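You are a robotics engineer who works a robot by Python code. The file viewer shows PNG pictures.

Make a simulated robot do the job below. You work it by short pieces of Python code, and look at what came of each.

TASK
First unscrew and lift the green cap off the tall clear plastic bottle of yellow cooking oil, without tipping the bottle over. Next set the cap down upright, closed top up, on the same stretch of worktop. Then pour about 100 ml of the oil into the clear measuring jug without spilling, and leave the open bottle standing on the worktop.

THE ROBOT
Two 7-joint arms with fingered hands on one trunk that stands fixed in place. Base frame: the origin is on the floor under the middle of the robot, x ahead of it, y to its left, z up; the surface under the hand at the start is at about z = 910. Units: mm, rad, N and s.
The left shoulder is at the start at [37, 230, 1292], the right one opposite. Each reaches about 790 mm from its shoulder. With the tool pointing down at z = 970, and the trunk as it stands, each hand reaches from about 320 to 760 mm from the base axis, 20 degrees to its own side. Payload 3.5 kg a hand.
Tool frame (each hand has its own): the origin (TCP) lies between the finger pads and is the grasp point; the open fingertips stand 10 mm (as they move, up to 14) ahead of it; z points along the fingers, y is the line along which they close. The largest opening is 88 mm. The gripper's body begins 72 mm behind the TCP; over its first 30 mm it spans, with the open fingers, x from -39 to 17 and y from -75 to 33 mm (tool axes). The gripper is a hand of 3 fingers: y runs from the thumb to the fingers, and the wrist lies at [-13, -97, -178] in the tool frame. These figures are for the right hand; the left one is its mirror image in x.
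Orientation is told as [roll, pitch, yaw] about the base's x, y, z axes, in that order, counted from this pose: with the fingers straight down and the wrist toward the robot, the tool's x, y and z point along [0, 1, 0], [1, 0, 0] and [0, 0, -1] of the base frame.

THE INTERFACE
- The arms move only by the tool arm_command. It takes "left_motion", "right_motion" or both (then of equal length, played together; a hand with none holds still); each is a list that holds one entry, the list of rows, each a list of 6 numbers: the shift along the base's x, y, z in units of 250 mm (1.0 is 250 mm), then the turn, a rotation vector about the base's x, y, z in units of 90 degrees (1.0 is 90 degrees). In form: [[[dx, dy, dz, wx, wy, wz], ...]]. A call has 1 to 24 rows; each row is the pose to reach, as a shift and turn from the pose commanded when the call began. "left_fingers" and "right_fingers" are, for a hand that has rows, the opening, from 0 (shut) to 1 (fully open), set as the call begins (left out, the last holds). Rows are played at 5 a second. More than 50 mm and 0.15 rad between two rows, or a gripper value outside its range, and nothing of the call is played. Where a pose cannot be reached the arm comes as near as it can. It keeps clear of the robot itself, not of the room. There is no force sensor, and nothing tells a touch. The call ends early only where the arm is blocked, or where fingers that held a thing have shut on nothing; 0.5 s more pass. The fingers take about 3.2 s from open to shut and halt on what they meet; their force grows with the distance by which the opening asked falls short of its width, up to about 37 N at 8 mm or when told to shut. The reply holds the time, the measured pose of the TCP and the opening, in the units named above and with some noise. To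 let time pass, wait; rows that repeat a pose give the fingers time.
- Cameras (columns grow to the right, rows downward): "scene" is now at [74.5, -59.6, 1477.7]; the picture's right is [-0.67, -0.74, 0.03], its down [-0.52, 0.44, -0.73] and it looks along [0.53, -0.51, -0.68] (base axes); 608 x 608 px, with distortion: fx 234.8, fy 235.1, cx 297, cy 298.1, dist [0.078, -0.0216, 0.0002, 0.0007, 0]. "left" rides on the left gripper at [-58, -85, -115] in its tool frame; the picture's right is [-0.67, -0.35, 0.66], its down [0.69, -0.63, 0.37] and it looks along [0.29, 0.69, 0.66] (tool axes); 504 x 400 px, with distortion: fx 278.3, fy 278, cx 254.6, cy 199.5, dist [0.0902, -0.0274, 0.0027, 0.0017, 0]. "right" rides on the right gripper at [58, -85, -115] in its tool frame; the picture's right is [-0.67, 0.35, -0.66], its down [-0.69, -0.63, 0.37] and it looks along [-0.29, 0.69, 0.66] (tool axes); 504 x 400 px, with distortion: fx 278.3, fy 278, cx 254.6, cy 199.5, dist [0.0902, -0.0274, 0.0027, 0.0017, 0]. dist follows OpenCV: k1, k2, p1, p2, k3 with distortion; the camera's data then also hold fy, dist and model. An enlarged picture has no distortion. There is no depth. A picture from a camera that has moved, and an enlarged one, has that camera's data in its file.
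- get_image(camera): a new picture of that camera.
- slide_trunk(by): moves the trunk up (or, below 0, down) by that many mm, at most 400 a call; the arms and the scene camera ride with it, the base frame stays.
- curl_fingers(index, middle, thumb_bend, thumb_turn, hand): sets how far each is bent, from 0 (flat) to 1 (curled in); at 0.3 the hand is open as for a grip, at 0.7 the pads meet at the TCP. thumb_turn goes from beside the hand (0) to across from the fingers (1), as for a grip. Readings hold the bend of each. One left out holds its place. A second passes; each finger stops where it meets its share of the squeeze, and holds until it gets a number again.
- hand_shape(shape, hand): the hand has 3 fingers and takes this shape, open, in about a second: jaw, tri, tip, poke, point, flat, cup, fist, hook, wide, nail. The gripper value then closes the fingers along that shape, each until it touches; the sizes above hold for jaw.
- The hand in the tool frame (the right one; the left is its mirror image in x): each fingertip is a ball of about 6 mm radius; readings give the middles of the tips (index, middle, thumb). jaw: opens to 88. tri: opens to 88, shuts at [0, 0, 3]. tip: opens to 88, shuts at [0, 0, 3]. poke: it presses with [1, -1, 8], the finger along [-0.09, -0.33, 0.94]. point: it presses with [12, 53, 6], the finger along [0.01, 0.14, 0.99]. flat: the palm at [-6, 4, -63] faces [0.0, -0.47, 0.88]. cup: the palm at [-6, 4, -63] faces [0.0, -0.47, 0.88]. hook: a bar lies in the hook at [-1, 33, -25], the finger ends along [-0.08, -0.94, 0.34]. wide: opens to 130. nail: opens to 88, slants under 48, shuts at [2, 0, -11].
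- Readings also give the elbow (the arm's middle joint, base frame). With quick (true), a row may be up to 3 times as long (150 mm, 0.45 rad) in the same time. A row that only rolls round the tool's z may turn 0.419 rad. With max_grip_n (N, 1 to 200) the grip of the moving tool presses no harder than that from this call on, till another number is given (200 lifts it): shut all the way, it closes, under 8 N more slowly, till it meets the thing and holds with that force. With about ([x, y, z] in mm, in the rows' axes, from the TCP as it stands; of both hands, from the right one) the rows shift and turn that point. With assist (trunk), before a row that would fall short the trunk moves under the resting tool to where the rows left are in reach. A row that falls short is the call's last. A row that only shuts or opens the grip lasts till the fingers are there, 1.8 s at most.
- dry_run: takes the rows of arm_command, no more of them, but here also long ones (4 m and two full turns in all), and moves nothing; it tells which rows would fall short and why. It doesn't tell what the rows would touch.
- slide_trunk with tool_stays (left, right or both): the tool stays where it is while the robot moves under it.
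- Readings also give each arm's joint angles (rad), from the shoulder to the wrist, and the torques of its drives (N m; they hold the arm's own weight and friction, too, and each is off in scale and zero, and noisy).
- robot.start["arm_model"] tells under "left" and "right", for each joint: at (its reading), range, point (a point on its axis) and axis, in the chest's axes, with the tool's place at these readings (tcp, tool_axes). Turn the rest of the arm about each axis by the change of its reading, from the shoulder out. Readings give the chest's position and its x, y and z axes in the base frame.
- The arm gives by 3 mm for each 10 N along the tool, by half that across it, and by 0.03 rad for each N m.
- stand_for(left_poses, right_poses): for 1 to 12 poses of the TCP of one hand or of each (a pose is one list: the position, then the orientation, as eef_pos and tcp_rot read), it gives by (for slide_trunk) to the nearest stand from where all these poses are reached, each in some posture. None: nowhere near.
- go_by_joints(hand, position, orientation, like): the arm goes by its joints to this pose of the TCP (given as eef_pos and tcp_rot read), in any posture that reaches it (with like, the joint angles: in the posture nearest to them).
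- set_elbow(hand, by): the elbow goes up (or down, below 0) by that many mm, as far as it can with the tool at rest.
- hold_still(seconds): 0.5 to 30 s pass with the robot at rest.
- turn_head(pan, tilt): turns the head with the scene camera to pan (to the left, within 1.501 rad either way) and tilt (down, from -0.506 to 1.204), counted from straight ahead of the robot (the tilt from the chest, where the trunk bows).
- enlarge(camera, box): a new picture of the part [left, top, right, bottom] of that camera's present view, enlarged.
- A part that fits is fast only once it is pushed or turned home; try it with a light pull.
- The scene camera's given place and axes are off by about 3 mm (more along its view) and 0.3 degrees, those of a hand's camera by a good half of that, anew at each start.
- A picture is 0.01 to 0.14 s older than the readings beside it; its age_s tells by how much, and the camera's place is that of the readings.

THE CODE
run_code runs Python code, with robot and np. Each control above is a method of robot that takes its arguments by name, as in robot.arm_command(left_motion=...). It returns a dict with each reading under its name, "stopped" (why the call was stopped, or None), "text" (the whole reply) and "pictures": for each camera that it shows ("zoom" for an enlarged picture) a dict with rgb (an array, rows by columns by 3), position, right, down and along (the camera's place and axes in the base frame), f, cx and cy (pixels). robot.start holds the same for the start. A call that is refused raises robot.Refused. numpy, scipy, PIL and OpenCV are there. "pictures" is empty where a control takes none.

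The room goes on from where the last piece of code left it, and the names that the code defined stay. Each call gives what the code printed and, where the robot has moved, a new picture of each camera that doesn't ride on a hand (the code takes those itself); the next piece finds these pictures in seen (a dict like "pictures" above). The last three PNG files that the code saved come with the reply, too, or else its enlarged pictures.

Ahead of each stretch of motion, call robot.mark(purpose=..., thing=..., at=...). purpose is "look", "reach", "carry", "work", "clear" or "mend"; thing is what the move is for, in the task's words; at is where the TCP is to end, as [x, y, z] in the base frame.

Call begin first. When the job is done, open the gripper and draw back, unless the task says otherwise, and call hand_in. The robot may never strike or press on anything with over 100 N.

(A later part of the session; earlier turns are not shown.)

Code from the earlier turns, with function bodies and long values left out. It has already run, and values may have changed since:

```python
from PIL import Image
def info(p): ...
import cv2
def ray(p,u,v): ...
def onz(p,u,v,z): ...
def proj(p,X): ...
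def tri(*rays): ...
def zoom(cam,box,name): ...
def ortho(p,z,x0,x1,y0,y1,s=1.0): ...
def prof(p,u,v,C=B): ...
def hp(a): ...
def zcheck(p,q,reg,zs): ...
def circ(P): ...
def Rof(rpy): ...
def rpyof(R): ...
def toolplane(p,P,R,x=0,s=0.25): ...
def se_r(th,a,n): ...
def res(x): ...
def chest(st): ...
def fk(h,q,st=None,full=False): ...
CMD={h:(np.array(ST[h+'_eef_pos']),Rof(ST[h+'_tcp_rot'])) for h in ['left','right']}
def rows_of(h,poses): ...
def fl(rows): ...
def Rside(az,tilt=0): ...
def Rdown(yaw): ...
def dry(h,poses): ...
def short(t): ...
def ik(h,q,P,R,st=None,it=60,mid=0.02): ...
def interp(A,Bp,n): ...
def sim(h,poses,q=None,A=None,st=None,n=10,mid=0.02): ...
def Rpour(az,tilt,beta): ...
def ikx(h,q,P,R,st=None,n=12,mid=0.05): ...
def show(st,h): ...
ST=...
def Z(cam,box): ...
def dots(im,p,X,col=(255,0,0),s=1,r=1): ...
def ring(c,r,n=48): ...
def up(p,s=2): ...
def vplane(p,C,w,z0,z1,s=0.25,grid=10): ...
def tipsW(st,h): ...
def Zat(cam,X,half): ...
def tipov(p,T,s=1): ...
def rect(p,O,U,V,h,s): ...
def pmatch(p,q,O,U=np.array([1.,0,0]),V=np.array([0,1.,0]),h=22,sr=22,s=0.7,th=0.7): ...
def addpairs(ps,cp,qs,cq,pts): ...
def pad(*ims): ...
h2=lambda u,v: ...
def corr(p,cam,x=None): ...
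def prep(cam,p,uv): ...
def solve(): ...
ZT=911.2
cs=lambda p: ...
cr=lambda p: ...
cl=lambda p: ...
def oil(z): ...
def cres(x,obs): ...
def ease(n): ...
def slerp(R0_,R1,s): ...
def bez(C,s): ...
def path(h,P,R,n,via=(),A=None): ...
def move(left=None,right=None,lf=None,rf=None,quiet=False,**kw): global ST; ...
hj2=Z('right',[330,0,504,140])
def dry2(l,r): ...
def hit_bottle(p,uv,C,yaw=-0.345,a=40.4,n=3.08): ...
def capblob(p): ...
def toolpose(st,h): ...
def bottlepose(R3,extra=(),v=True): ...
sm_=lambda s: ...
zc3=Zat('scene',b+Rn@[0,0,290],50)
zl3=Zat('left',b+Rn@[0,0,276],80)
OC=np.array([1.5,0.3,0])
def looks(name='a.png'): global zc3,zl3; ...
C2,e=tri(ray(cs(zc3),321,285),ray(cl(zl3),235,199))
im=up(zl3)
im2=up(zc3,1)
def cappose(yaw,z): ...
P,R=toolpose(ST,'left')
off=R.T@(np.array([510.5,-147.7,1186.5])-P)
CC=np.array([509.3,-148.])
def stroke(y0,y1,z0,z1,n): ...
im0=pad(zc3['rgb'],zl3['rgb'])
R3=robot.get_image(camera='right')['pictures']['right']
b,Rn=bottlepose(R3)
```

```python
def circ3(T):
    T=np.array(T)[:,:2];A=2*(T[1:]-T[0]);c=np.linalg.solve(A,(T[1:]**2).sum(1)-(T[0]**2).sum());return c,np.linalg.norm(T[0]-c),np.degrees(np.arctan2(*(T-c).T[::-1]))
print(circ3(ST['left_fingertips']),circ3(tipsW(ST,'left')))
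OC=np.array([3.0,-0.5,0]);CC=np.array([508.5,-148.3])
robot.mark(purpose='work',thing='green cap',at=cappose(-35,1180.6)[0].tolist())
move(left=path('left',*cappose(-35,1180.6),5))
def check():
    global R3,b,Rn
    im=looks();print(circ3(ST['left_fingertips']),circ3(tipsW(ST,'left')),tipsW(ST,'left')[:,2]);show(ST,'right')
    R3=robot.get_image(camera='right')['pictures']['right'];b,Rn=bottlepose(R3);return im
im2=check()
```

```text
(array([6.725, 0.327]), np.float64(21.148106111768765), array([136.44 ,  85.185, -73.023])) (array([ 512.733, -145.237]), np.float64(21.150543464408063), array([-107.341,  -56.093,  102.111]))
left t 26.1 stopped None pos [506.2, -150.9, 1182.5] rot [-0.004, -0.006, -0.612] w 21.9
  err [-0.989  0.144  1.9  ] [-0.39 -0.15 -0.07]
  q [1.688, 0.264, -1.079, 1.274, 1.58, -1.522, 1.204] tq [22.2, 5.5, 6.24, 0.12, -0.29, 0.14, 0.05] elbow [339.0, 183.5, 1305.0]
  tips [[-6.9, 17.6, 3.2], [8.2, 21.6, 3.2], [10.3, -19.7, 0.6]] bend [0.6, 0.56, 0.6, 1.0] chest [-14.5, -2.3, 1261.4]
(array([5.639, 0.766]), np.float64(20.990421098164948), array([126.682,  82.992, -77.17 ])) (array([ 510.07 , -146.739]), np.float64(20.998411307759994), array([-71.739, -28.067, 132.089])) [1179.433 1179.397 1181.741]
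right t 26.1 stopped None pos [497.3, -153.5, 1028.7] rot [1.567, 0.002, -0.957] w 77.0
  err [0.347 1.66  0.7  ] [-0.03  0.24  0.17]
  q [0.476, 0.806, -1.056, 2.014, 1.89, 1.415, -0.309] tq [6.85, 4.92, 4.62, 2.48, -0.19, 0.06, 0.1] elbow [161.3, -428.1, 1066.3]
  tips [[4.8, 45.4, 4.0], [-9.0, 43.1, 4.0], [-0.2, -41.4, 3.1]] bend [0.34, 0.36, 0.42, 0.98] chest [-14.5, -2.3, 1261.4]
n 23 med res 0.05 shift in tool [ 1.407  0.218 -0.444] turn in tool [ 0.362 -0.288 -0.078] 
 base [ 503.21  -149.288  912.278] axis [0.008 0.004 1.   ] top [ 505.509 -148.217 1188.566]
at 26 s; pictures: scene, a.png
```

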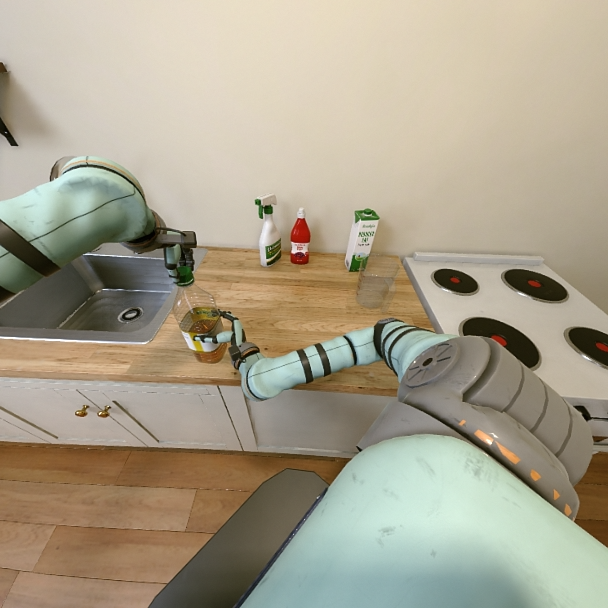

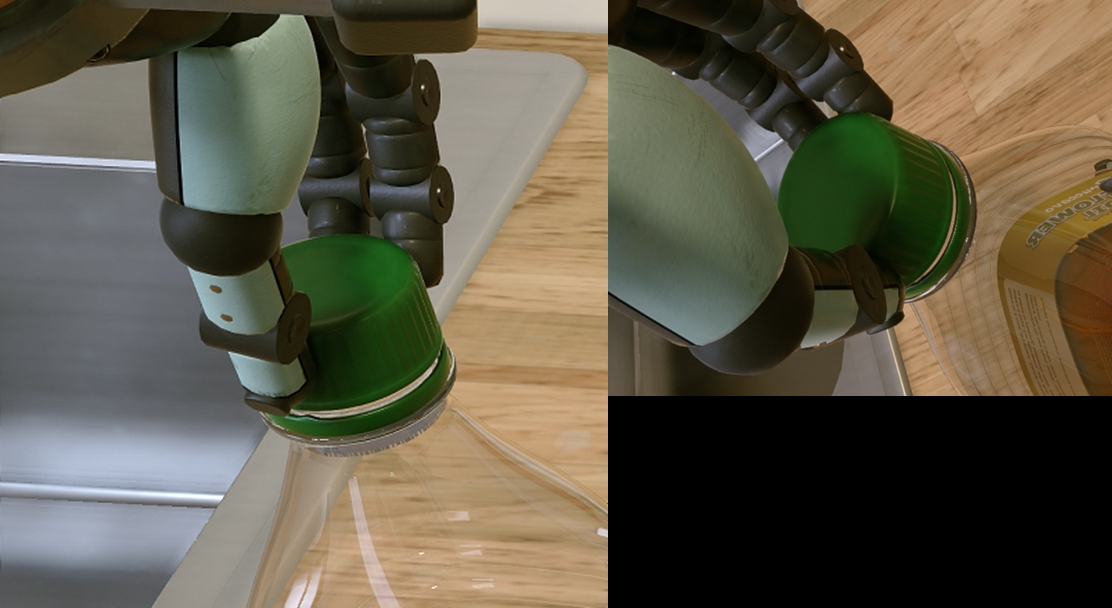

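```python
OC=np.array([5.3,0.6,0]);CC=np.array([510,-147.5])
ps=stroke(-35,27,1180.6,1181.0,11);t=dry('left',ps);print(short(t));assert 'every row' in t
robot.mark(purpose='work',thing='green cap',at=ps[-1][0].tolist())
ps=[cappose(-35+62*s,1180.6+0.4*s) for s in 0.5*ease(10)+0.5*np.arange(1,11)/10]
move(left=ps)
im3=check();Image.fromarray(im0).save('b.png')
```

```text
(None, 'every row is in reach')
left t 28.9 stopped None pos [510.3, -153.1, 1183.1] rot [-0.001, -0.006, 0.472] w 21.7
  err [-1.572 -0.605  2.1  ] [ 0.11 -0.33  0.04]
  q [1.916, -0.059, -1.218, 0.792, 1.806, -2.143, 2.379] tq [19.17, 6.78, 3.38, -0.54, -0.71, 0.07, 0.0] elbow [297.6, 78.7, 1331.8]
  tips [[-6.1, 18.7, 2.2], [9.8, 17.6, 2.1], [-4.1, -20.8, 2.1]] bend [0.59, 0.6, 0.55, 0.99] chest [-13.9, -3.0, 1261.7]
(array([ 0.541, -0.764]), np.float64(20.566238324255576), array([ 108.84 ,   63.245, -103.043])) (array([ 509.386, -152.962]), np.float64(20.566029953174965), array([   8.205,   53.801, -139.915])) [1181.018 1181.096 1180.879]
right t 28.9 stopped None pos [497.2, -155.7, 1029.3] rot [1.57, 0.005, -0.957] w 77.3
  err [ 0.247 -0.54   1.3  ] [0.21 0.2  0.17]
  q [0.476, 0.806, -1.054, 2.011, 1.89, 1.414, -0.304] tq [7.41, 2.79, 3.98, 3.69, -0.66, -0.48, -0.2] elbow [162.9, -427.7, 1066.9]
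  tips [[4.5, 45.4, 3.0], [-9.5, 43.3, 2.9], [0.9, -39.5, 3.5]] bend [0.34, 0.36, 0.42, 0.98] chest [-13.9, -3.0, 1261.7]
n 23 med res 0.16 shift in tool [ 1.222 -0.728  2.427] turn in tool [0.292 0.65  0.859] 
 base [ 505.454 -145.905  912.747] axis [ 0.004 -0.023  1.   ] top [ 506.471 -152.292 1188.972]
at 29 s; pictures: scene, a.png, b.png
```

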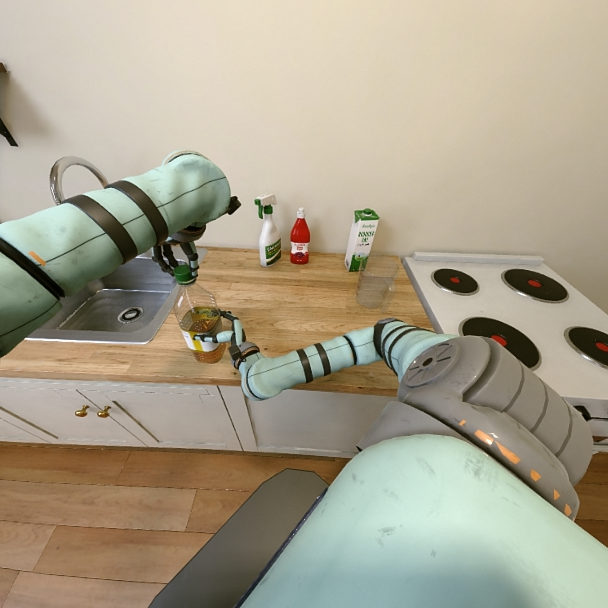

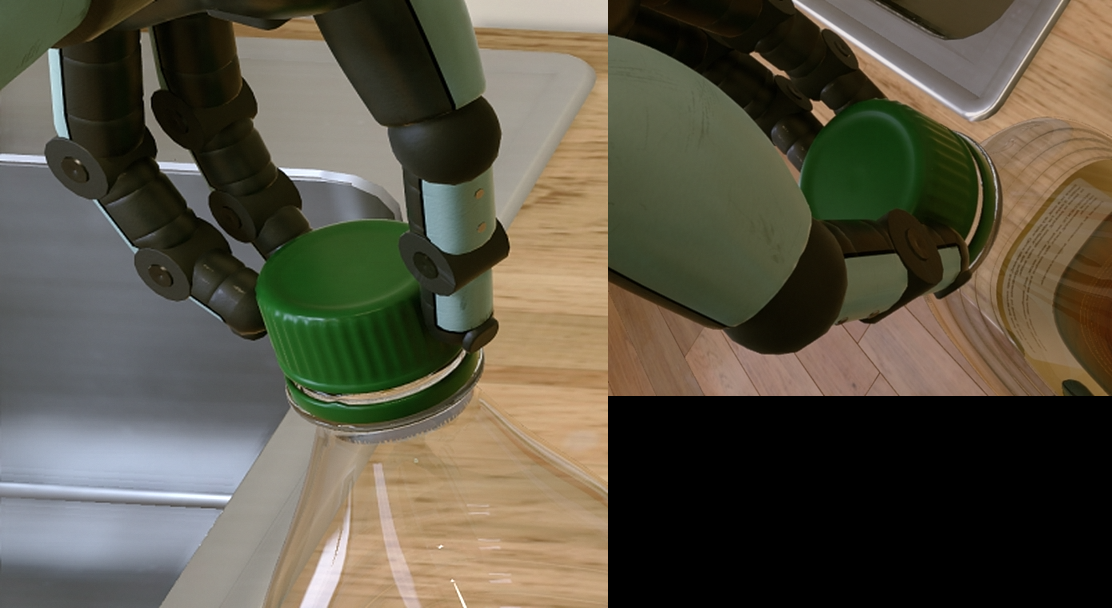

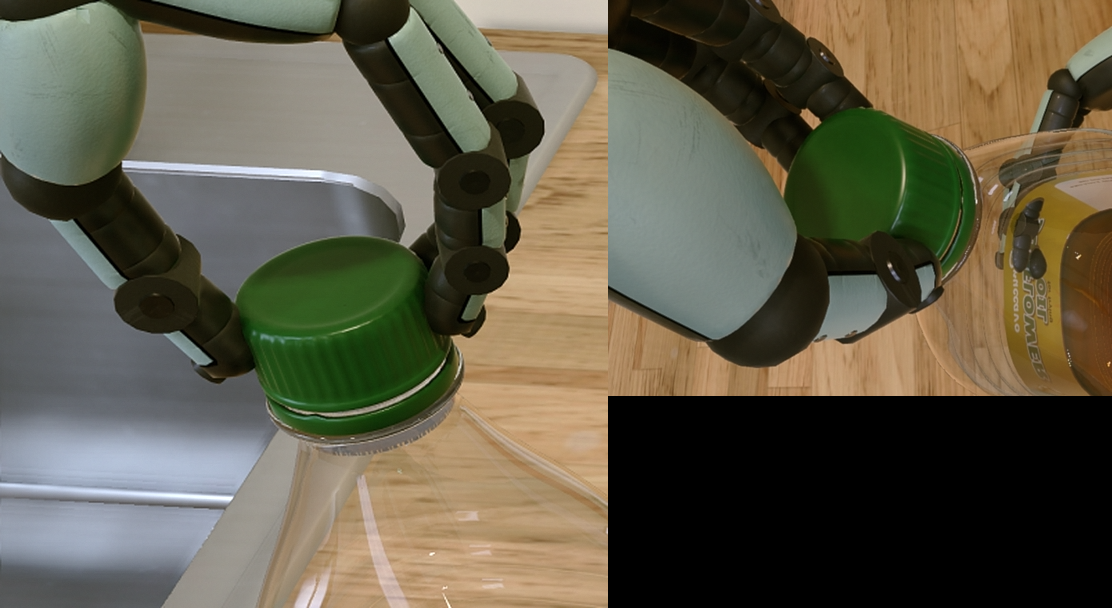

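```python
OC=np.array([1.5,0.3,0]);CC=np.array([508.5,-149])
robot.mark(purpose='work',thing='green cap',at=cappose(-104,1181)[0].tolist())
move(left=[CMD['left']],lf=0.55,quiet=True)
def back(y1,z,n=13):
    P0,R0_=CMD['left'];y0=np.degrees(rpyof(R0_)[2]);d=P0-cappose(y0,z)[0]
    return [(cappose(y0+(y1-y0)*s,z)[0]+d*(1-s)**3,Rdown(y0+(y1-y0)*s)) for s in 0.25*ease(n)+0.75*np.arange(1,n+1)/n]
ps=back(-104,1181,18);t=dry('left',ps);print(short(t));assert 'every row' in t
move(left=ps)
im4=check()
```

```text
(None, 'every row is in reach')
left t 34.6 stopped None pos [508.9, -148.3, 1183.7] rot [-0.005, -0.001, -1.814] w 49.7
  err [0.47  0.046 2.7  ] [0.01 0.29 0.07]
  q [1.702, 0.01, -0.667, 0.52, 2.169, -1.82, -0.421] tq [22.1, 4.79, 2.47, 1.99, 0.26, 0.51, 0.11] elbow [323.2, 117.7, 1299.2]
  tips [[-4.9, 30.9, 2.3], [8.8, 31.2, 3.4], [0.1, -30.9, 2.8]] bend [0.47, 0.48, 0.48, 1.0] chest [-14.3, -1.0, 1261.8]
(array([2.621, 0.406]), np.float64(31.40757521849346), array([103.855,  78.654, -94.604])) (array([ 511.334, -149.325]), np.float64(31.407413897239216), array([-117.79 ,  -92.599,   80.674])) [1181.455 1180.287 1180.869]
right t 34.6 stopped None pos [498.5, -154.6, 1029.7] rot [1.572, -0.001, -0.958] w 78.6
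  err [1.547 0.56  1.7  ] [-0.01 -0.09  0.11]
  q [0.471, 0.801, -1.052, 2.007, 1.883, 1.41, -0.305] tq [8.19, 3.21, 4.4, 3.0, -0.53, -0.28, -0.02] elbow [160.4, -427.7, 1065.2]
  tips [[4.5, 45.7, 2.2], [-9.5, 43.3, 2.9], [-0.3, -39.8, 3.3]] bend [0.33, 0.35, 0.36, 0.99] chest [-14.3, -1.0, 1261.8]
n 23 med res 0.08 shift in tool [-0.421 -2.036 -0.062] turn in tool [ 0.733 -0.105 -0.371] 
 base [ 504.764 -148.553  911.489] axis [-0.003  0.006  1.   ] top [ 503.915 -146.96  1187.783]
at 35 s; pictures: scene, a.png
```

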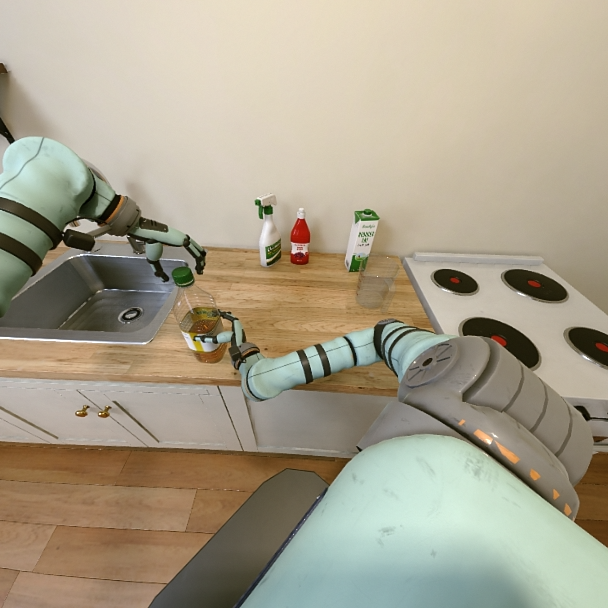

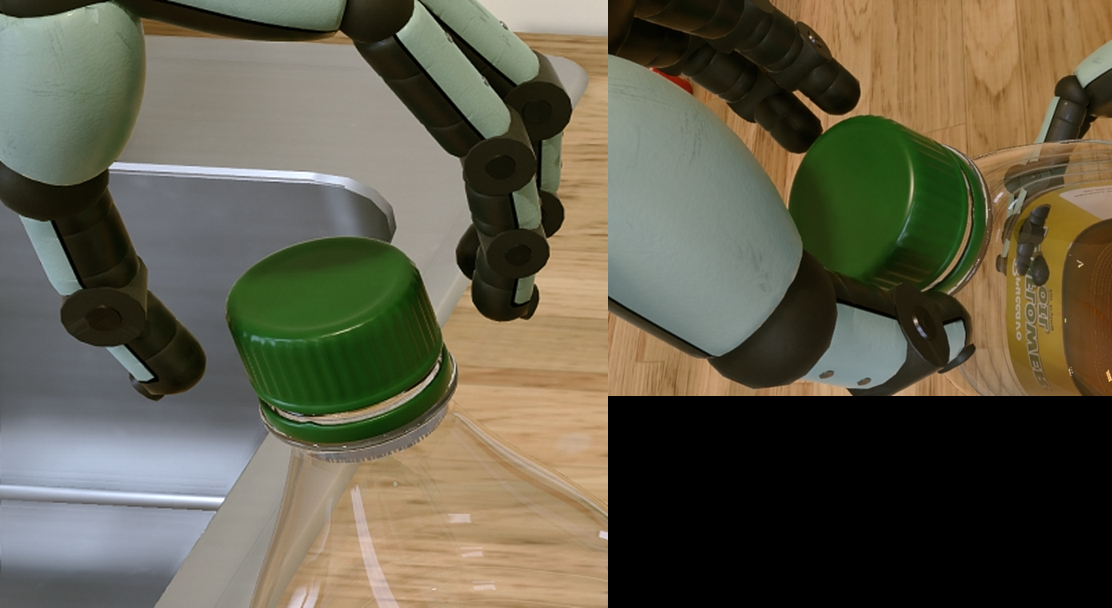

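```python
print(onz(cs(zc3),319,285,1188.3),onz(cl(zl3),241,196,1188.3))
CC=np.array([507.3,-147.2])
robot.mark(purpose='work',thing='green cap',at=cappose(27,1181.7)[0].tolist())
move(left=[cappose(-104,1180.5)]*5,lf=0,max_grip_n=18)
print(circ3(ST['left_fingertips']),circ3(tipsW(ST,'left')))
def stroke(y0,y1,z0,z1,n=18): return [cappose(y0+(y1-y0)*s,z0+(z1-z0)*s) for s in 0.25*ease(n)+0.75*np.arange(1,n+1)/n]
assert 22<ST['left_grip_width']<36
ps=stroke(-104,27,1180.5,1181.7);t=dry('left',ps);print(short(t));assert 'every row' in t
move(left=ps)
im5=check()
```

```text
[ 507.434 -146.764 1188.3  ] [ 509.375 -145.035 1188.3  ]
left t 36.1 stopped None pos [505.9, -146.5, 1181.4] rot [-0.005, 0.001, -1.812] w 29.3
  err [-1.33   0.046  0.9  ] [0.12 0.26 0.18]
  q [1.684, 0.026, -0.672, 0.567, 2.166, -1.819, -0.396] tq [21.97, 5.44, 2.9, 2.14, 0.37, 0.55, 0.11] elbow [322.0, 121.2, 1294.7]
  tips [[-5.4, 19.6, 3.5], [9.4, 21.1, 2.5], [0.0, -21.6, 2.5]] bend [0.58, 0.57, 0.55, 1.0] chest [-14.2, -1.2, 1261.8]
(array([ 4.074, -0.112]), np.float64(21.870609056472873), array([ 115.669,   75.905, -100.735])) (array([ 509.869, -147.359]), np.float64(21.8706218576108), array([-129.498,  -89.72 ,   86.91 ]))
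(None, 'every row is in reach')
left t 40.2 stopped None pos [506.8, -148.1, 1184.6] rot [-0.001, 0.0, 0.475] w 27.2
  err [-0.914  0.573  2.9  ] [-0.05 -0.03  0.22]
  q [1.963, -0.012, -1.332, 0.852, 1.911, -2.082, 2.396] tq [19.64, 6.3, 3.78, -0.66, -0.06, -0.58, 0.07] elbow [295.9, 83.4, 1348.4]
  tips [[-4.4, 19.7, 3.2], [9.5, 19.8, 2.7], [-2.4, -22.1, 1.9]] bend [0.58, 0.58, 0.56, 1.0] chest [-15.8, -2.4, 1261.1]
(array([ 2.699, -0.908]), np.float64(21.796520706360706), array([ 109.007,   71.818, -103.528])) (array([ 504.76 , -146.118]), np.float64(21.796438224987302), array([   8.208,   45.398, -139.259])) [1181.404 1181.891 1182.702]
right t 40.2 stopped None pos [497.9, -154.5, 1029.5] rot [1.57, -0.007, -0.955] w 78.7
  err [0.947 0.66  1.5  ] [-0.35 -0.19  0.28]
  q [0.471, 0.801, -1.052, 2.009, 1.878, 1.41, -0.309] tq [8.35, 3.89, 5.63, 2.51, -0.4, 0.21, 0.17] elbow [160.4, -427.7, 1065.2]
  tips [[4.9, 45.8, 3.2], [-8.9, 44.1, 4.5], [0.5, -40.5, 2.6]] bend [0.33, 0.36, 0.36, 0.98] chest [-15.8, -2.4, 1261.1]
n 23 med res 0.22 shift in tool [ 0.527 -1.885 -0.774] turn in tool [ 0.726  0.973 -0.844] 
 base [ 506.218 -149.181  912.245] axis [-0.025  0.008  1.   ] top [ 499.302 -147.093 1188.451]
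at 40 s; pictures: scene, a.png
```

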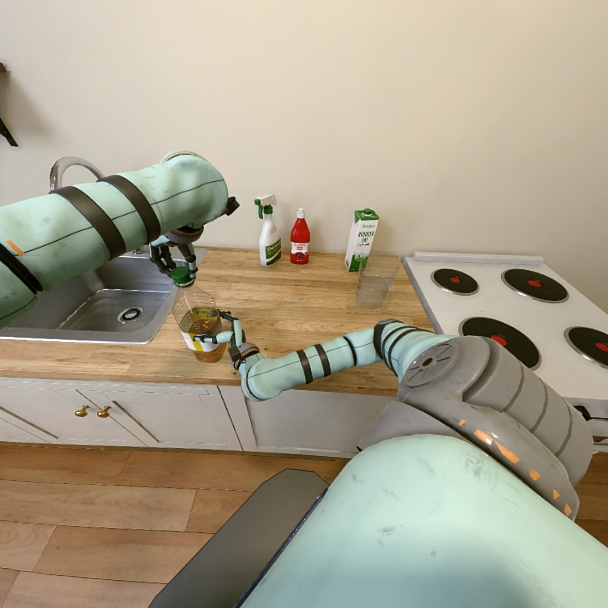

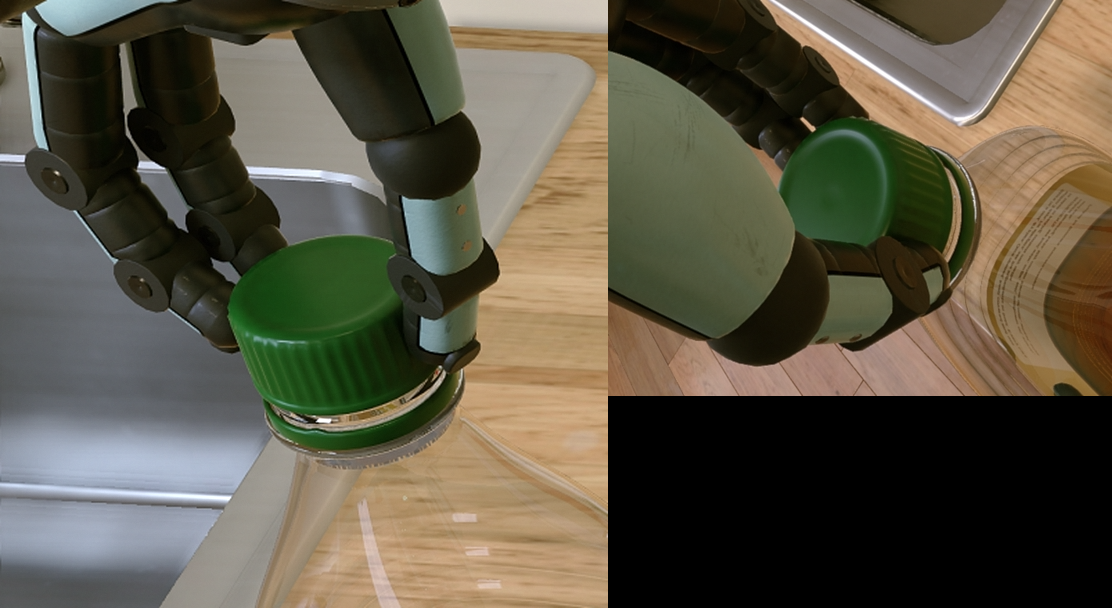

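```python
def crop(im,x,y): return cv2.resize(im[y-60:y+60,x-80:x+80],None,fx=3,fy=3,interpolation=cv2.INTER_CUBIC)
Image.fromarray(np.vstack([np.hstack([crop(im0,355,410),crop(im3,375,395)]),np.hstack([crop(im4,350,415),crop(im5,355,420)])])).save('a.png')
def gap(im,x):
    out=[]
    for xx in range(x-15,x+16,10):
        a=im[360:480,xx].astype(int);g=(a[:,1]>a[:,0]*1.25)&(a[:,1]>a[:,2]*1.5)&(a[:,1]>25)
        e=np.flatnonzero(np.diff(g.astype(int))==-1);out.append(int(e[-1]-e[0]))
    return out
print([gap(*a) for a in [(im0,355),(im3,375),(im4,350),(im5,355)]])
```

```text
[[24, 25, 25, 26], [30, 31, 32, 32], [30, 30, 31, 32], [36, 36, 37, 39]]
at 40 s; pictures: a.png
```

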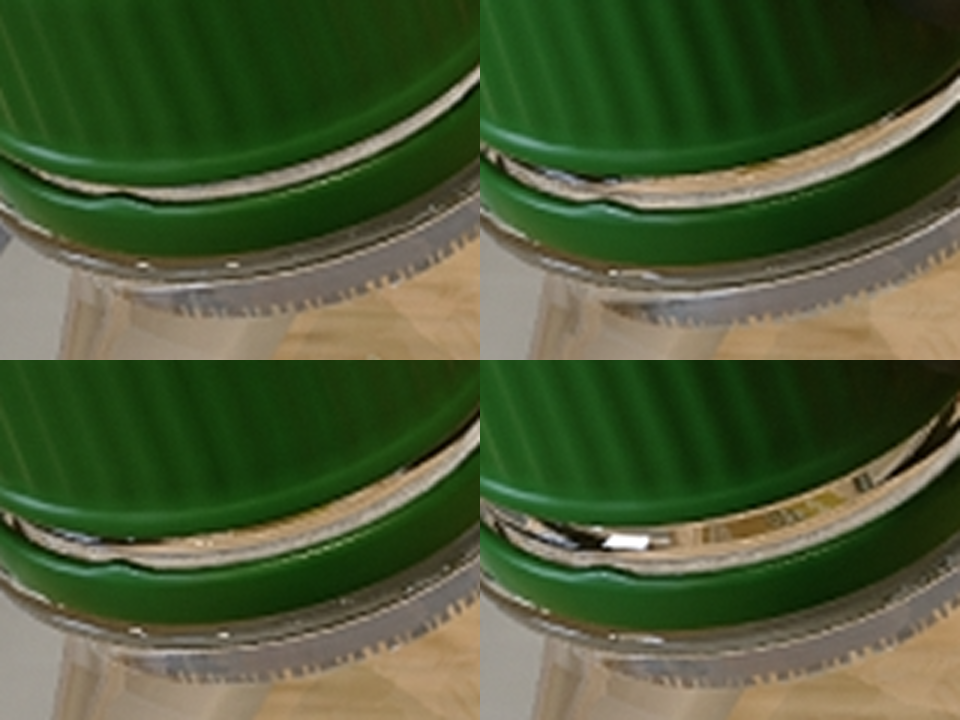

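```python
OC=np.array([2.5,0,0]);CC=np.array([508,-147.3])
def cycle(z,pull):
    robot.mark(purpose='work',thing='green cap',at=cappose(27,z+1.3+pull)[0].tolist())
    move(left=[CMD['left']],lf=0.5,quiet=True)
    ps=back(-104,z,18);t=dry('left',ps);assert 'every row' in t,t
    move(left=ps,quiet=True)
    move(left=[CMD['left']],lf=0,quiet=True)
    print(ST['left_grip_width'],circ3(ST['left_fingertips']),circ3(tipsW(ST,'left')),tipsW(ST,'left')[:,2])
    assert 22<ST['left_grip_width']<36
    ps=stroke(-104,27,z,z+1.3);ps=[(P+[0,0,pull*sm_((i-8)/9)],R) for i,(P,R) in enumerate(ps)]
    t=dry('left',ps);assert 'every row' in t,t
    move(left=ps)
cycle(1181.3,2.0)
im6=check();print(gap(im6,355))
```

```text
28.3 (array([ 4.638, -0.545]), np.float64(21.57542271035623), array([ 118.028,   79.959, -101.329])) (array([ 510.028, -146.477]), np.float64(21.576620260688347), array([-131.795,  -93.735,   87.564])) [1180.554 1179.716 1181.355]
left t 52.0 stopped None pos [507.2, -149.0, 1186.9] rot [0.003, -0.002, 0.475] w 26.4
  err [-1.935  0.528  2.3  ] [ 0.21 -0.02  0.22]
  q [1.977, -0.017, -1.346, 0.836, 1.927, -2.077, 2.384] tq [19.2, 6.48, 3.19, -0.78, -0.22, -0.6, 0.0] elbow [296.5, 83.1, 1352.7]
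  tips [[-4.3, 19.9, 3.0], [10.4, 19.8, 3.3], [-1.6, -21.0, 2.7]] bend [0.58, 0.57, 0.57, 1.0] chest [-15.4, -3.0, 1260.8]
(array([ 2.914, -0.163]), np.float64(21.320405144498284), array([ 109.777,   69.444, -102.223])) (array([ 505.723, -146.472]), np.float64(21.321064926614046), array([   7.436,   47.77 , -140.556])) [1183.927 1183.671 1184.153]
right t 52.0 stopped None pos [495.0, -154.6, 1028.8] rot [1.571, -0.006, -0.956] w 78.7
  err [-1.953  0.56   0.8  ] [-0.27 -0.21  0.23]
  q [0.471, 0.799, -1.052, 2.009, 1.88, 1.41, -0.309] tq [8.46, 4.21, 5.74, 2.0, -0.34, 0.27, 0.13] elbow [162.8, -429.9, 1066.5]
  tips [[3.7, 46.8, 2.9], [-9.1, 44.9, 3.5], [0.1, -40.6, 3.7]] bend [0.33, 0.36, 0.3, 0.99] chest [-15.4, -3.0, 1260.8]
n 23 med res 0.1 shift in tool [ 0.857 -0.406  1.752] turn in tool [ 0.86   0.57  -0.669] 
 base [ 505.389 -149.062  911.877] axis [-0.018  0.008  1.   ] top [ 500.482 -146.912 1188.125]
[49, 50, 52, 53]
at 52 s; pictures: scene, a.png
```

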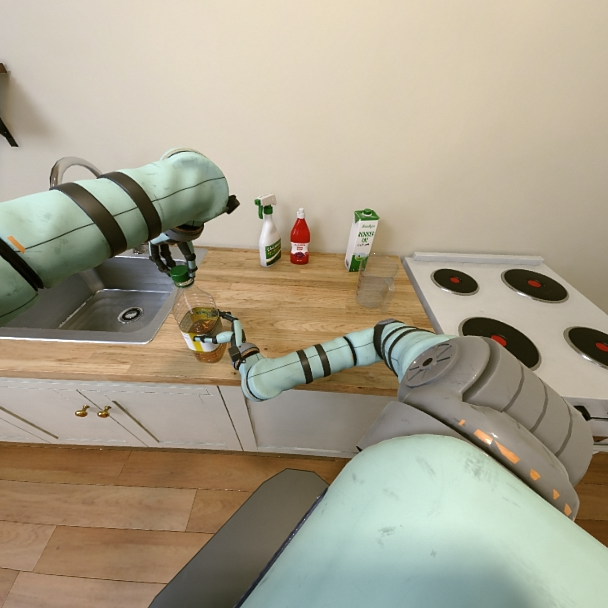

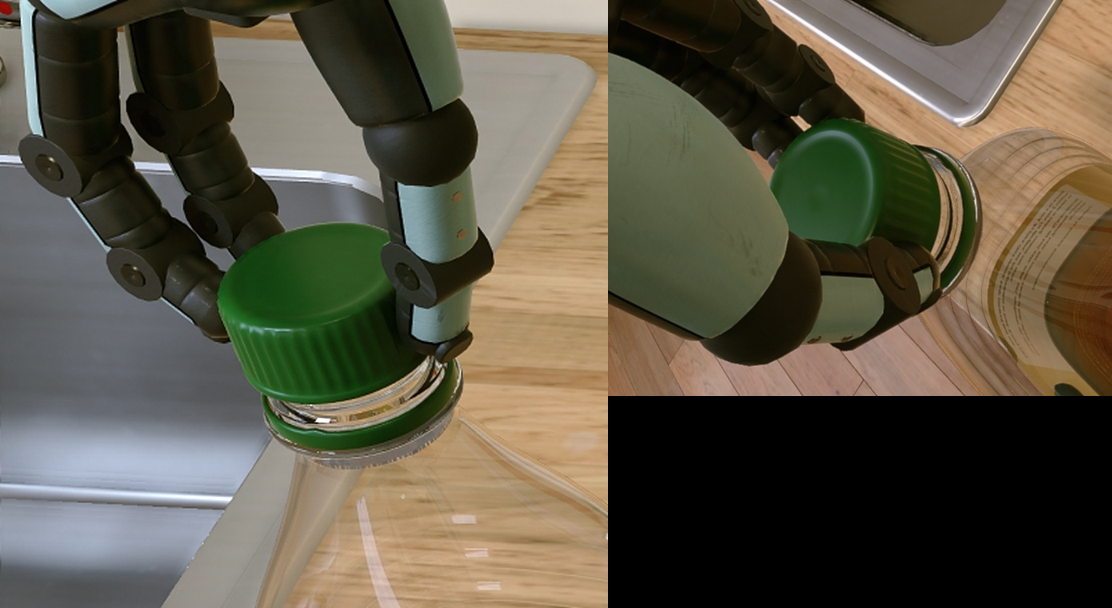

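```python
P0,R0_=CMD['left']
robot.mark(purpose='carry',thing='green cap',at=(P0+[0,0,30]).tolist())
ps=path('left',P0+[0,0,30],Rdown(20),6);t=dry('left',ps);assert 'every row' in t,t
move(left=ps)
R3=robot.get_image(camera='right')['pictures']['right'];b,Rn=bottlepose(R3)
zc3=Zat('scene',np.r_[CC,1195],32);zl3=Zat('left',np.r_[CC,1200],100);Image.fromarray(pad(zc3['rgb'],zl3['rgb'])).save('a.png')
print(tipsW(ST,'left'),circ3(tipsW(ST,'left')))
Image.fromarray(vplane(cs(zc3),[507,-146.5],40,1140,1250,0.125,5)).save('b.png')
S=robot.get_image(camera='scene')['pictures']['scene']
print('sink',[onz(cs(S),u,v,ZT) for u,v in [(150,343),(207,248)]])
for K,y in [((600,-70),-20),((590,-70),-30),((590,-60),-10),((610,-80),-30)]:
    print(K,y,short(dry('left',[((*K,1215),Rdown(y)),((*K,1050),Rdown(y)),((*K,923),Rdown(y))])))
```

```text
left t 53.6 stopped None pos [509.7, -149.3, 1216.0] rot [-0.002, 0.003, 0.356] w 26.5
  err [0.565 0.228 1.4  ] [-0.17  0.12  0.4 ]
  q [2.0, 0.037, -1.29, 0.88, 1.901, -2.047, 2.251] tq [19.08, 6.56, 3.79, -1.21, -0.34, -0.23, 0.09] elbow [295.9, 93.9, 1367.3]
  tips [[-4.6, 18.9, 2.9], [10.4, 19.8, 3.3], [0.2, -21.3, 2.2]] bend [0.58, 0.57, 0.57, 1.0] chest [-14.9, -3.0, 1260.8]
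n 23 med res 0.09 shift in tool [ 2.202 -0.46   1.25 ] turn in tool [ 0.671  0.266 -0.331] 
 base [ 505.865 -148.937  912.294] axis [-0.006  0.002  1.   ] top [ 504.284 -148.442 1188.589]
[[ 529.012 -147.033 1213.053]
 [ 524.627 -132.661 1212.62 ]
 [ 489.661 -156.543 1213.864]] (array([ 507.85 , -145.635]), np.float64(21.20834994319553), array([  -3.779,   37.716, -149.049]))
sink [array([646.232, -35.66 , 911.2  ]), array([1012.552, -388.81 ,  911.2  ])]
(600, -70) -20 (None, 'every row is in reach')
(590, -70) -30 (None, 'every row is in reach')
(590, -60) -10 (None, 'every row is in reach')
(610, -80) -30 (None, 'every row is in reach')
at 54 s; pictures: scene, a.png, b.png
```

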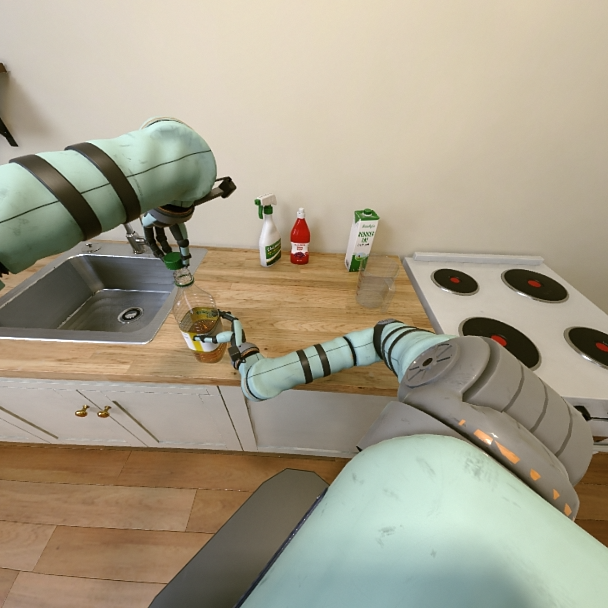

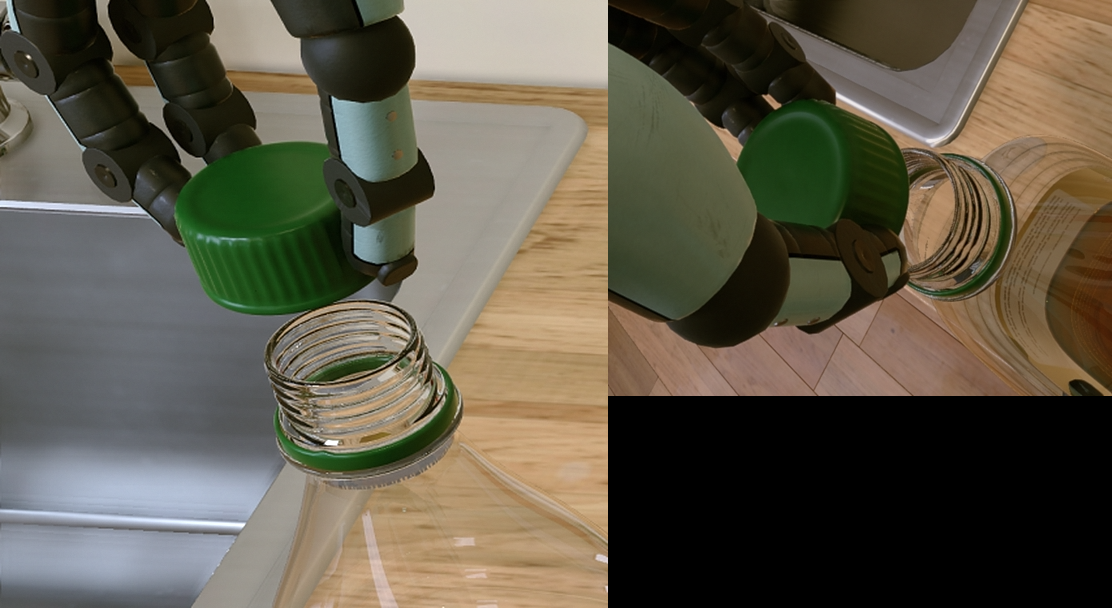

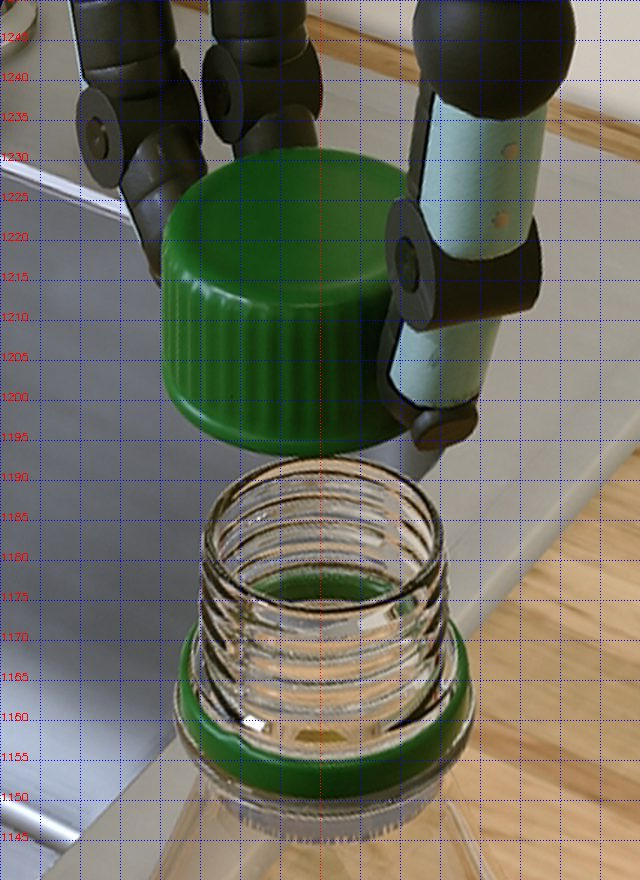

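```python
print(ST['text'])
r=robot.get_image(camera='right');print(r['text'])
# bottle interior model
zz=np.array([0,2,8,186,200,248,273.]);aa=np.array([33,36,39,39,35,14.5,13.5])
def vox(shape='se'):
    g=np.arange(-45,45.1,1.5);z=np.arange(2,273,1.5);X,Y,Zz=np.meshgrid(g,g,z,indexing='ij')
    a=np.interp(Zz,zz,aa);n=np.interp(Zz,[186,248],[3.05,2]) if shape=='se' else 2
    k=(np.abs(X/a)**n+np.abs(Y/a)**n)<1
    return np.c_[X[k],Y[k],Zz[k]],1.5**3/1000
for sh,dirs in (('se',(0,35)),('round',(0,))):
    Vx,dv=vox(sh);V0=(Vx[:,2]<89).sum()*dv;print(sh,'cap',len(Vx)*dv,'V0',V0)
    for ph in dirs:
        u=Vx[:,0]*np.cos(np.radians(ph))+Vx[:,1]*np.sin(np.radians(ph))
        print([(t,round((((Vx[:,2]-273)*np.cos(np.radians(t))-(u-13.5)*np.sin(np.radians(t)))<0).sum()*dv)) for t in range(76,96,2)])
# jug marks
def hit_jug(p,uv,far=False,dr=0):
    o,d=ray(p,*uv);t=np.arange(20,1200,0.05);X=o+np.outer(t,d)
    ins=np.linalg.norm(X[:,:2]-JC,axis=1)<np.interp(X[:,2],[ZT-50,1055],[47.6-4.3,60])+dr
    i=np.flatnonzero(ins);return X[i[-1 if far else 0]] if len(i) else None
JC=np.array([347.7,-665.2])
for v,uv in [(125,(765,659)),(250,(742,580)),(375,(670,518)),(500,(650,436)),(625,(577,379)),(750,(556,294)),(875,(483,239)),(1000,(463,150))]: print(v,hit_jug(cr(hj2),h2(*uv)))
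print('bottom',[hit_jug(cr(hj2),h2(*uv)) for uv in [(760,737),(860,713),(950,678)]])
```

```text
time_s: 53.6
left_eef_pos: [509.7, -149.3, 1216.0]
left_tcp_rot: [-0.002, 0.003, 0.356]
left_grip_width: 26.5
left_shape: jaw
left_bend: [0.58, 0.57, 0.57, 1.0]
left_fingertips: [[-4.6, 18.9, 2.9], [10.4, 19.8, 3.3], [0.2, -21.3, 2.2]]
left_joint angles: [2.0, 0.037, -1.29, 0.88, 1.901, -2.047, 2.251]
left_joint torques: [19.08, 6.56, 3.79, -1.21, -0.34, -0.23, 0.09]
left_elbow: [295.9, 93.9, 1367.3]
right_eef_pos: [497.3, -154.9, 1027.9]
right_tcp_rot: [1.57, 0.0, -0.96]
right_grip_width: 78.9
right_shape: wide
right_bend: [0.33, 0.36, 0.36, 0.98]
right_fingertips: [[3.7, 46.8, 2.9], [-9.1, 44.9, 3.5], [-0.2, -40.5, 2.4]]
right_joint angles: [0.471, 0.799, -1.051, 2.007, 1.881, 1.412, -0.309]
right_joint torques: [8.23, 3.17, 4.58, 3.56, -0.59, -0.37, 0.08]
right_elbow: [162.0, -427.6, 1065.4]
left joints allow a turn about the tool's z of: [2.094, 0.0]
trunk travel left (down, up): [-336.0, 118.0]
chest position: [-14.9, -3.0, 1260.8]
chest axes: [[0.9992, 0.0001, -0.0412], [0.0, 1.0, 0.0019], [0.0412, -0.0019, 0.9991]]
head pan, tilt: [-0.74, 0.717]
taken
se cap 1168.306875 V0 460.23525
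[(76, 961), (78, 901), (80, 819), (82, 725), (84, 628), (86, 532), (88, 437), (90, 354), (92, 247), (94, 158)]
[(76, 965), (78, 906), (80, 829), (82, 737), (84, 635), (86, 529), (88, 422), (90, 321), (92, 229), (94, 150)]
round cap 1047.562875 V0 410.24475
[(76, 871), (78, 819), (80, 748), (82, 661), (84, 568), (86, 472), (88, 377), (90, 296), (92, 196), (94, 119)]
125 [ 384.091 -631.999  930.805]
250 [ 382.426 -628.302  946.977]
375 [ 385.888 -629.853  962.75 ]
500 [ 383.812 -626.004  977.602]
625 [ 387.457 -627.891  991.883]
750 [ 385.361 -624.112 1005.826]
875 [ 388.974 -626.022 1019.213]
1000 [ 386.631 -622.175 1032.245]
bottom [array([ 388.126, -639.485,  914.832]), array([ 377.954, -628.111,  914.297]), array([ 367.447, -621.63 ,  914.135])]
at 54 s; pictures: none, as the robot has not moved
```

```python
LIP=np.array([-117+273,15,10.])   # lip in the right tool frame, tilting toward the fingers
def pourpose(az,tilt,h,back=10,beta=0,lip=None):
    lip=LIP if lip is None else lip
    R=Rpour(az,tilt,beta);a=np.radians(az-beta-90);d=np.array([np.cos(a),np.sin(a)])
    return (np.r_[JC-back*d,1055+h]-R@lip,R)
for az in (-5,-15,-25,-35,-45):
    ps=[((490,-300,1055),Rside(15)),((470,-470,1075),Rside(az)),pourpose(az,45,110,50),pourpose(az,70,55,15),pourpose(az,85,30),pourpose(az,98,25)]
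    print(az,ps[-2][0],short(dry('right',ps)))
for K in [(545,-125),(560,-120)]:
  for y in (-40,-55,-70,-80):
    print(K,y,short(dry('left',[((*K,1215),Rdown(0)),((*K,1050),Rdown(y)),((*K,922),Rdown(y))])))
```

```text
-5 [ 352.268 -498.249 1086.347] (None, 'every row is in reach')
-15 [ 381.189 -501.579 1086.347] (None, 'every row is in reach')
-25 [ 409.093 -509.88  1086.347] (None, 'every row is in reach')
-35 [ 435.132 -522.9   1086.347] (None, 'every row is in reach')
-45 [ 458.513 -540.245 1086.347] (None, 'every row is in reach')
(545, -125) -40 (None, 'every row is in reach')
(545, -125) -55 (None, 'every row is in reach')
(545, -125) -70 (None, 'every row is in reach')
(545, -125) -80 (None, 'every row is in reach')
(560, -120) -40 (None, 'every row is in reach')
(560, -120) -55 (None, 'every row is in reach')
(560, -120) -70 (None, 'every row is in reach')
(560, -120) -80 (3, 'row 3: the arm is stretched; short by 19.0 mm and 0.0 rad')
at 54 s; pictures: scene
```

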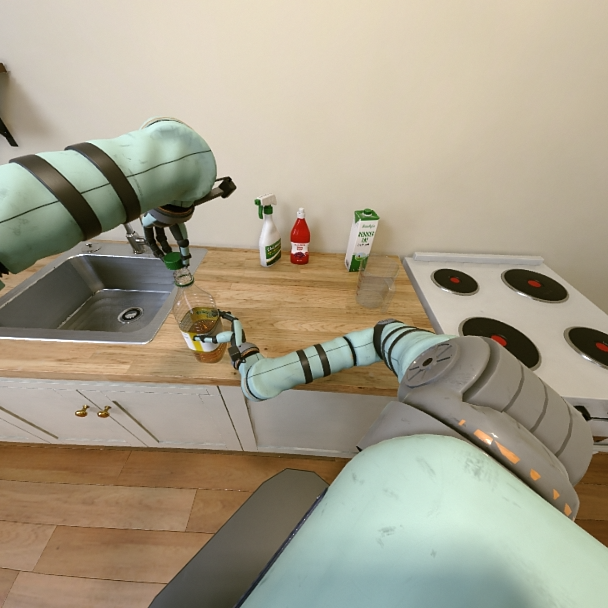

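```python
P0,R0_=CMD['right'];PW=np.array([455,-440,1056.]);RW=Rside(-15)
robot.mark(purpose='carry',thing='open bottle of oil',at=PW.tolist())
ps=[CMD['right']]+path('right',P0+[0,-45,20],Rside(28),7,via=[P0+[0,0,12],P0+[0,-25,14]])
move(right=ps,rf=0,max_grip_n=200)
R3=robot.get_image(camera='right')['pictures']['right'];b,Rn=bottlepose(R3);show(ST,'left')
zl4=Zat('left',ST['left_eef_pos'],100);Image.fromarray(pad(R3['rgb'],zl4['rgb'])).save('a.png')
```

```text
right t 55.5 stopped None pos [497.6, -201.0, 1047.6] rot [1.565, 0.004, -1.082] w 78.9
  err [ 0.647 -0.84  -0.4  ] [0.05 0.4  0.01]
  q [0.447, 0.867, -0.988, 2.079, 1.902, 1.532, -0.389] tq [9.54, 4.13, 6.2, 3.54, -1.37, -0.38, 0.2] elbow [153.7, -440.9, 1077.0]
  tips [[3.7, 46.8, 2.9], [-9.1, 44.9, 3.5], [-1.1, -40.0, 2.9]] bend [0.33, 0.35, 0.3, 0.99] chest [-14.9, -2.0, 1261.7]
n 23 med res 0.2 shift in tool [-2.98  -2.379  3.802] turn in tool [ 0.484 -3.93  -0.293] 
 base [ 499.838 -197.075  927.08 ] axis [0.066 0.035 0.997] top [ 517.961 -187.309 1202.612]
left t 55.5 stopped None pos [510.1, -149.2, 1215.9] rot [-0.002, 0.001, 0.356] w 26.5
  err [0.965 0.328 1.3  ] [-0.13  0.01  0.4 ]
  q [2.0, 0.037, -1.29, 0.881, 1.901, -2.047, 2.253] tq [18.95, 6.78, 3.44, -1.16, -0.43, -0.21, 0.07] elbow [297.5, 94.5, 1366.9]
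  tips [[-5.9, 18.9, 4.1], [9.2, 20.8, 3.3], [2.2, -21.9, 2.2]] bend [0.58, 0.56, 0.6, 1.0] chest [-14.9, -2.0, 1261.7]
at 56 s; pictures: scene, a.png
```

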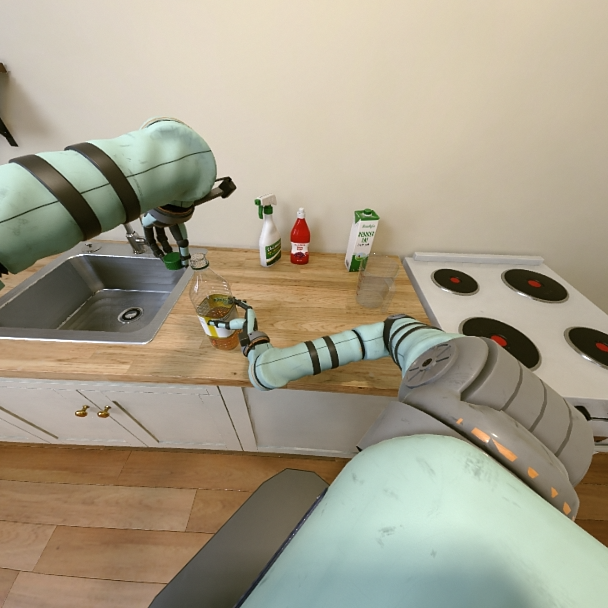

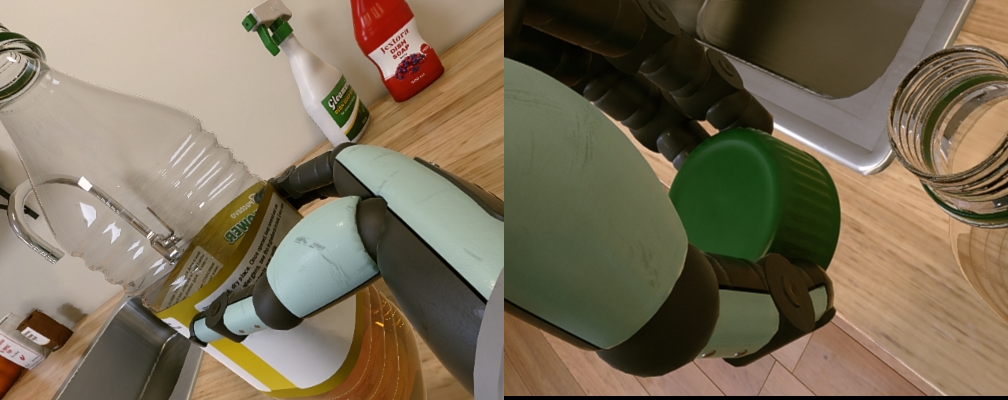

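```python
K=np.array([550,-124,922.]);n=24
rp=path('right',PW,RW,18)+[(PW,RW)]*6
P0,R0_=CMD['left'];lp=[]
for i in range(1,n+1):
    s=sm_(i/19);P=P0+(K-P0)*s;u=i/n;P[2]=P0[2]+(K[2]-P0[2])*(u**3*(10-15*u+6*u*u));lp.append((P,slerp(R0_,Rdown(-62),s)))
t=dry2(lp,rp);print(t);assert 'every row' in t
robot.mark(purpose='carry',thing='green cap',at=K.tolist())
move(left=lp,right=rp)
R3=robot.get_image(camera='right')['pictures']['right'];b,Rn=bottlepose(R3)
zc3=Zat('scene',K,25);zl3=Zat('left',K,100);Image.fromarray(pad(zc3['rgb'],zl3['rgb'])).save('a.png');print(tipsW(ST,'left'))
```

```text
every row is in reach
left fingertips at the last pose, as now bent (base frame): [[553.0, -143.0, 920.0], [567.0, -138.0, 920.0], [540.0, -103.0, 922.0]]
right fingertips at the last pose, as now bent (base frame): [[446.0, -485.0, 1060.0], [447.0, -484.0, 1046.0], [468.0, -402.0, 1055.0]]
left t 60.7 stopped None pos [548.2, -124.5, 922.6] rot [-0.004, 0.002, -1.085] w 28.7
  err [-1.8 -0.5  0.6] [-0.01  0.26 -0.17]
  q [1.243, 0.07, -1.107, 0.757, 1.539, -0.925, -0.042] tq [21.9, 1.55, 3.07, 1.97, 0.08, 0.45, 0.11] elbow [312.2, 169.9, 1157.4]
  tips [[-5.8, 19.5, 3.1], [10.2, 19.6, 2.2], [0.2, -22.0, 1.5]] bend [0.59, 0.57, 0.56, 1.0] chest [-14.9, -2.3, 1261.8]
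right t 60.7 stopped None pos [454.5, -440.2, 1055.1] rot [1.57, -0.002, -1.831] w 78.9
  err [-0.5 -0.2 -0.9] [-0.1   0.07  0.09]
  q [0.208, 1.019, -0.649, 2.037, 1.747, 2.1, -0.606] tq [7.86, 8.14, 6.31, 3.01, -1.41, -0.65, 0.14] elbow [91.6, -484.4, 1095.7]
  tips [[3.7, 46.8, 2.9], [-9.1, 44.9, 3.5], [0.2, -40.7, 3.5]] bend [0.33, 0.36, 0.3, 0.98] chest [-14.9, -2.3, 1261.8]
n 23 med res 0.16 shift in tool [-0.046  0.539  1.548] turn in tool [ 0.808 -3.549 -0.08 ] 
 base [ 457.139 -441.735  937.477] axis [ 0.062 -0.013  0.998] top [ 474.133 -445.45  1213.229]
[[ 552.162 -144.452  919.484]
 [ 566.361 -137.07   920.32 ]
 [ 538.098 -104.952  921.143]]
at 61 s; pictures: scene, a.png
```

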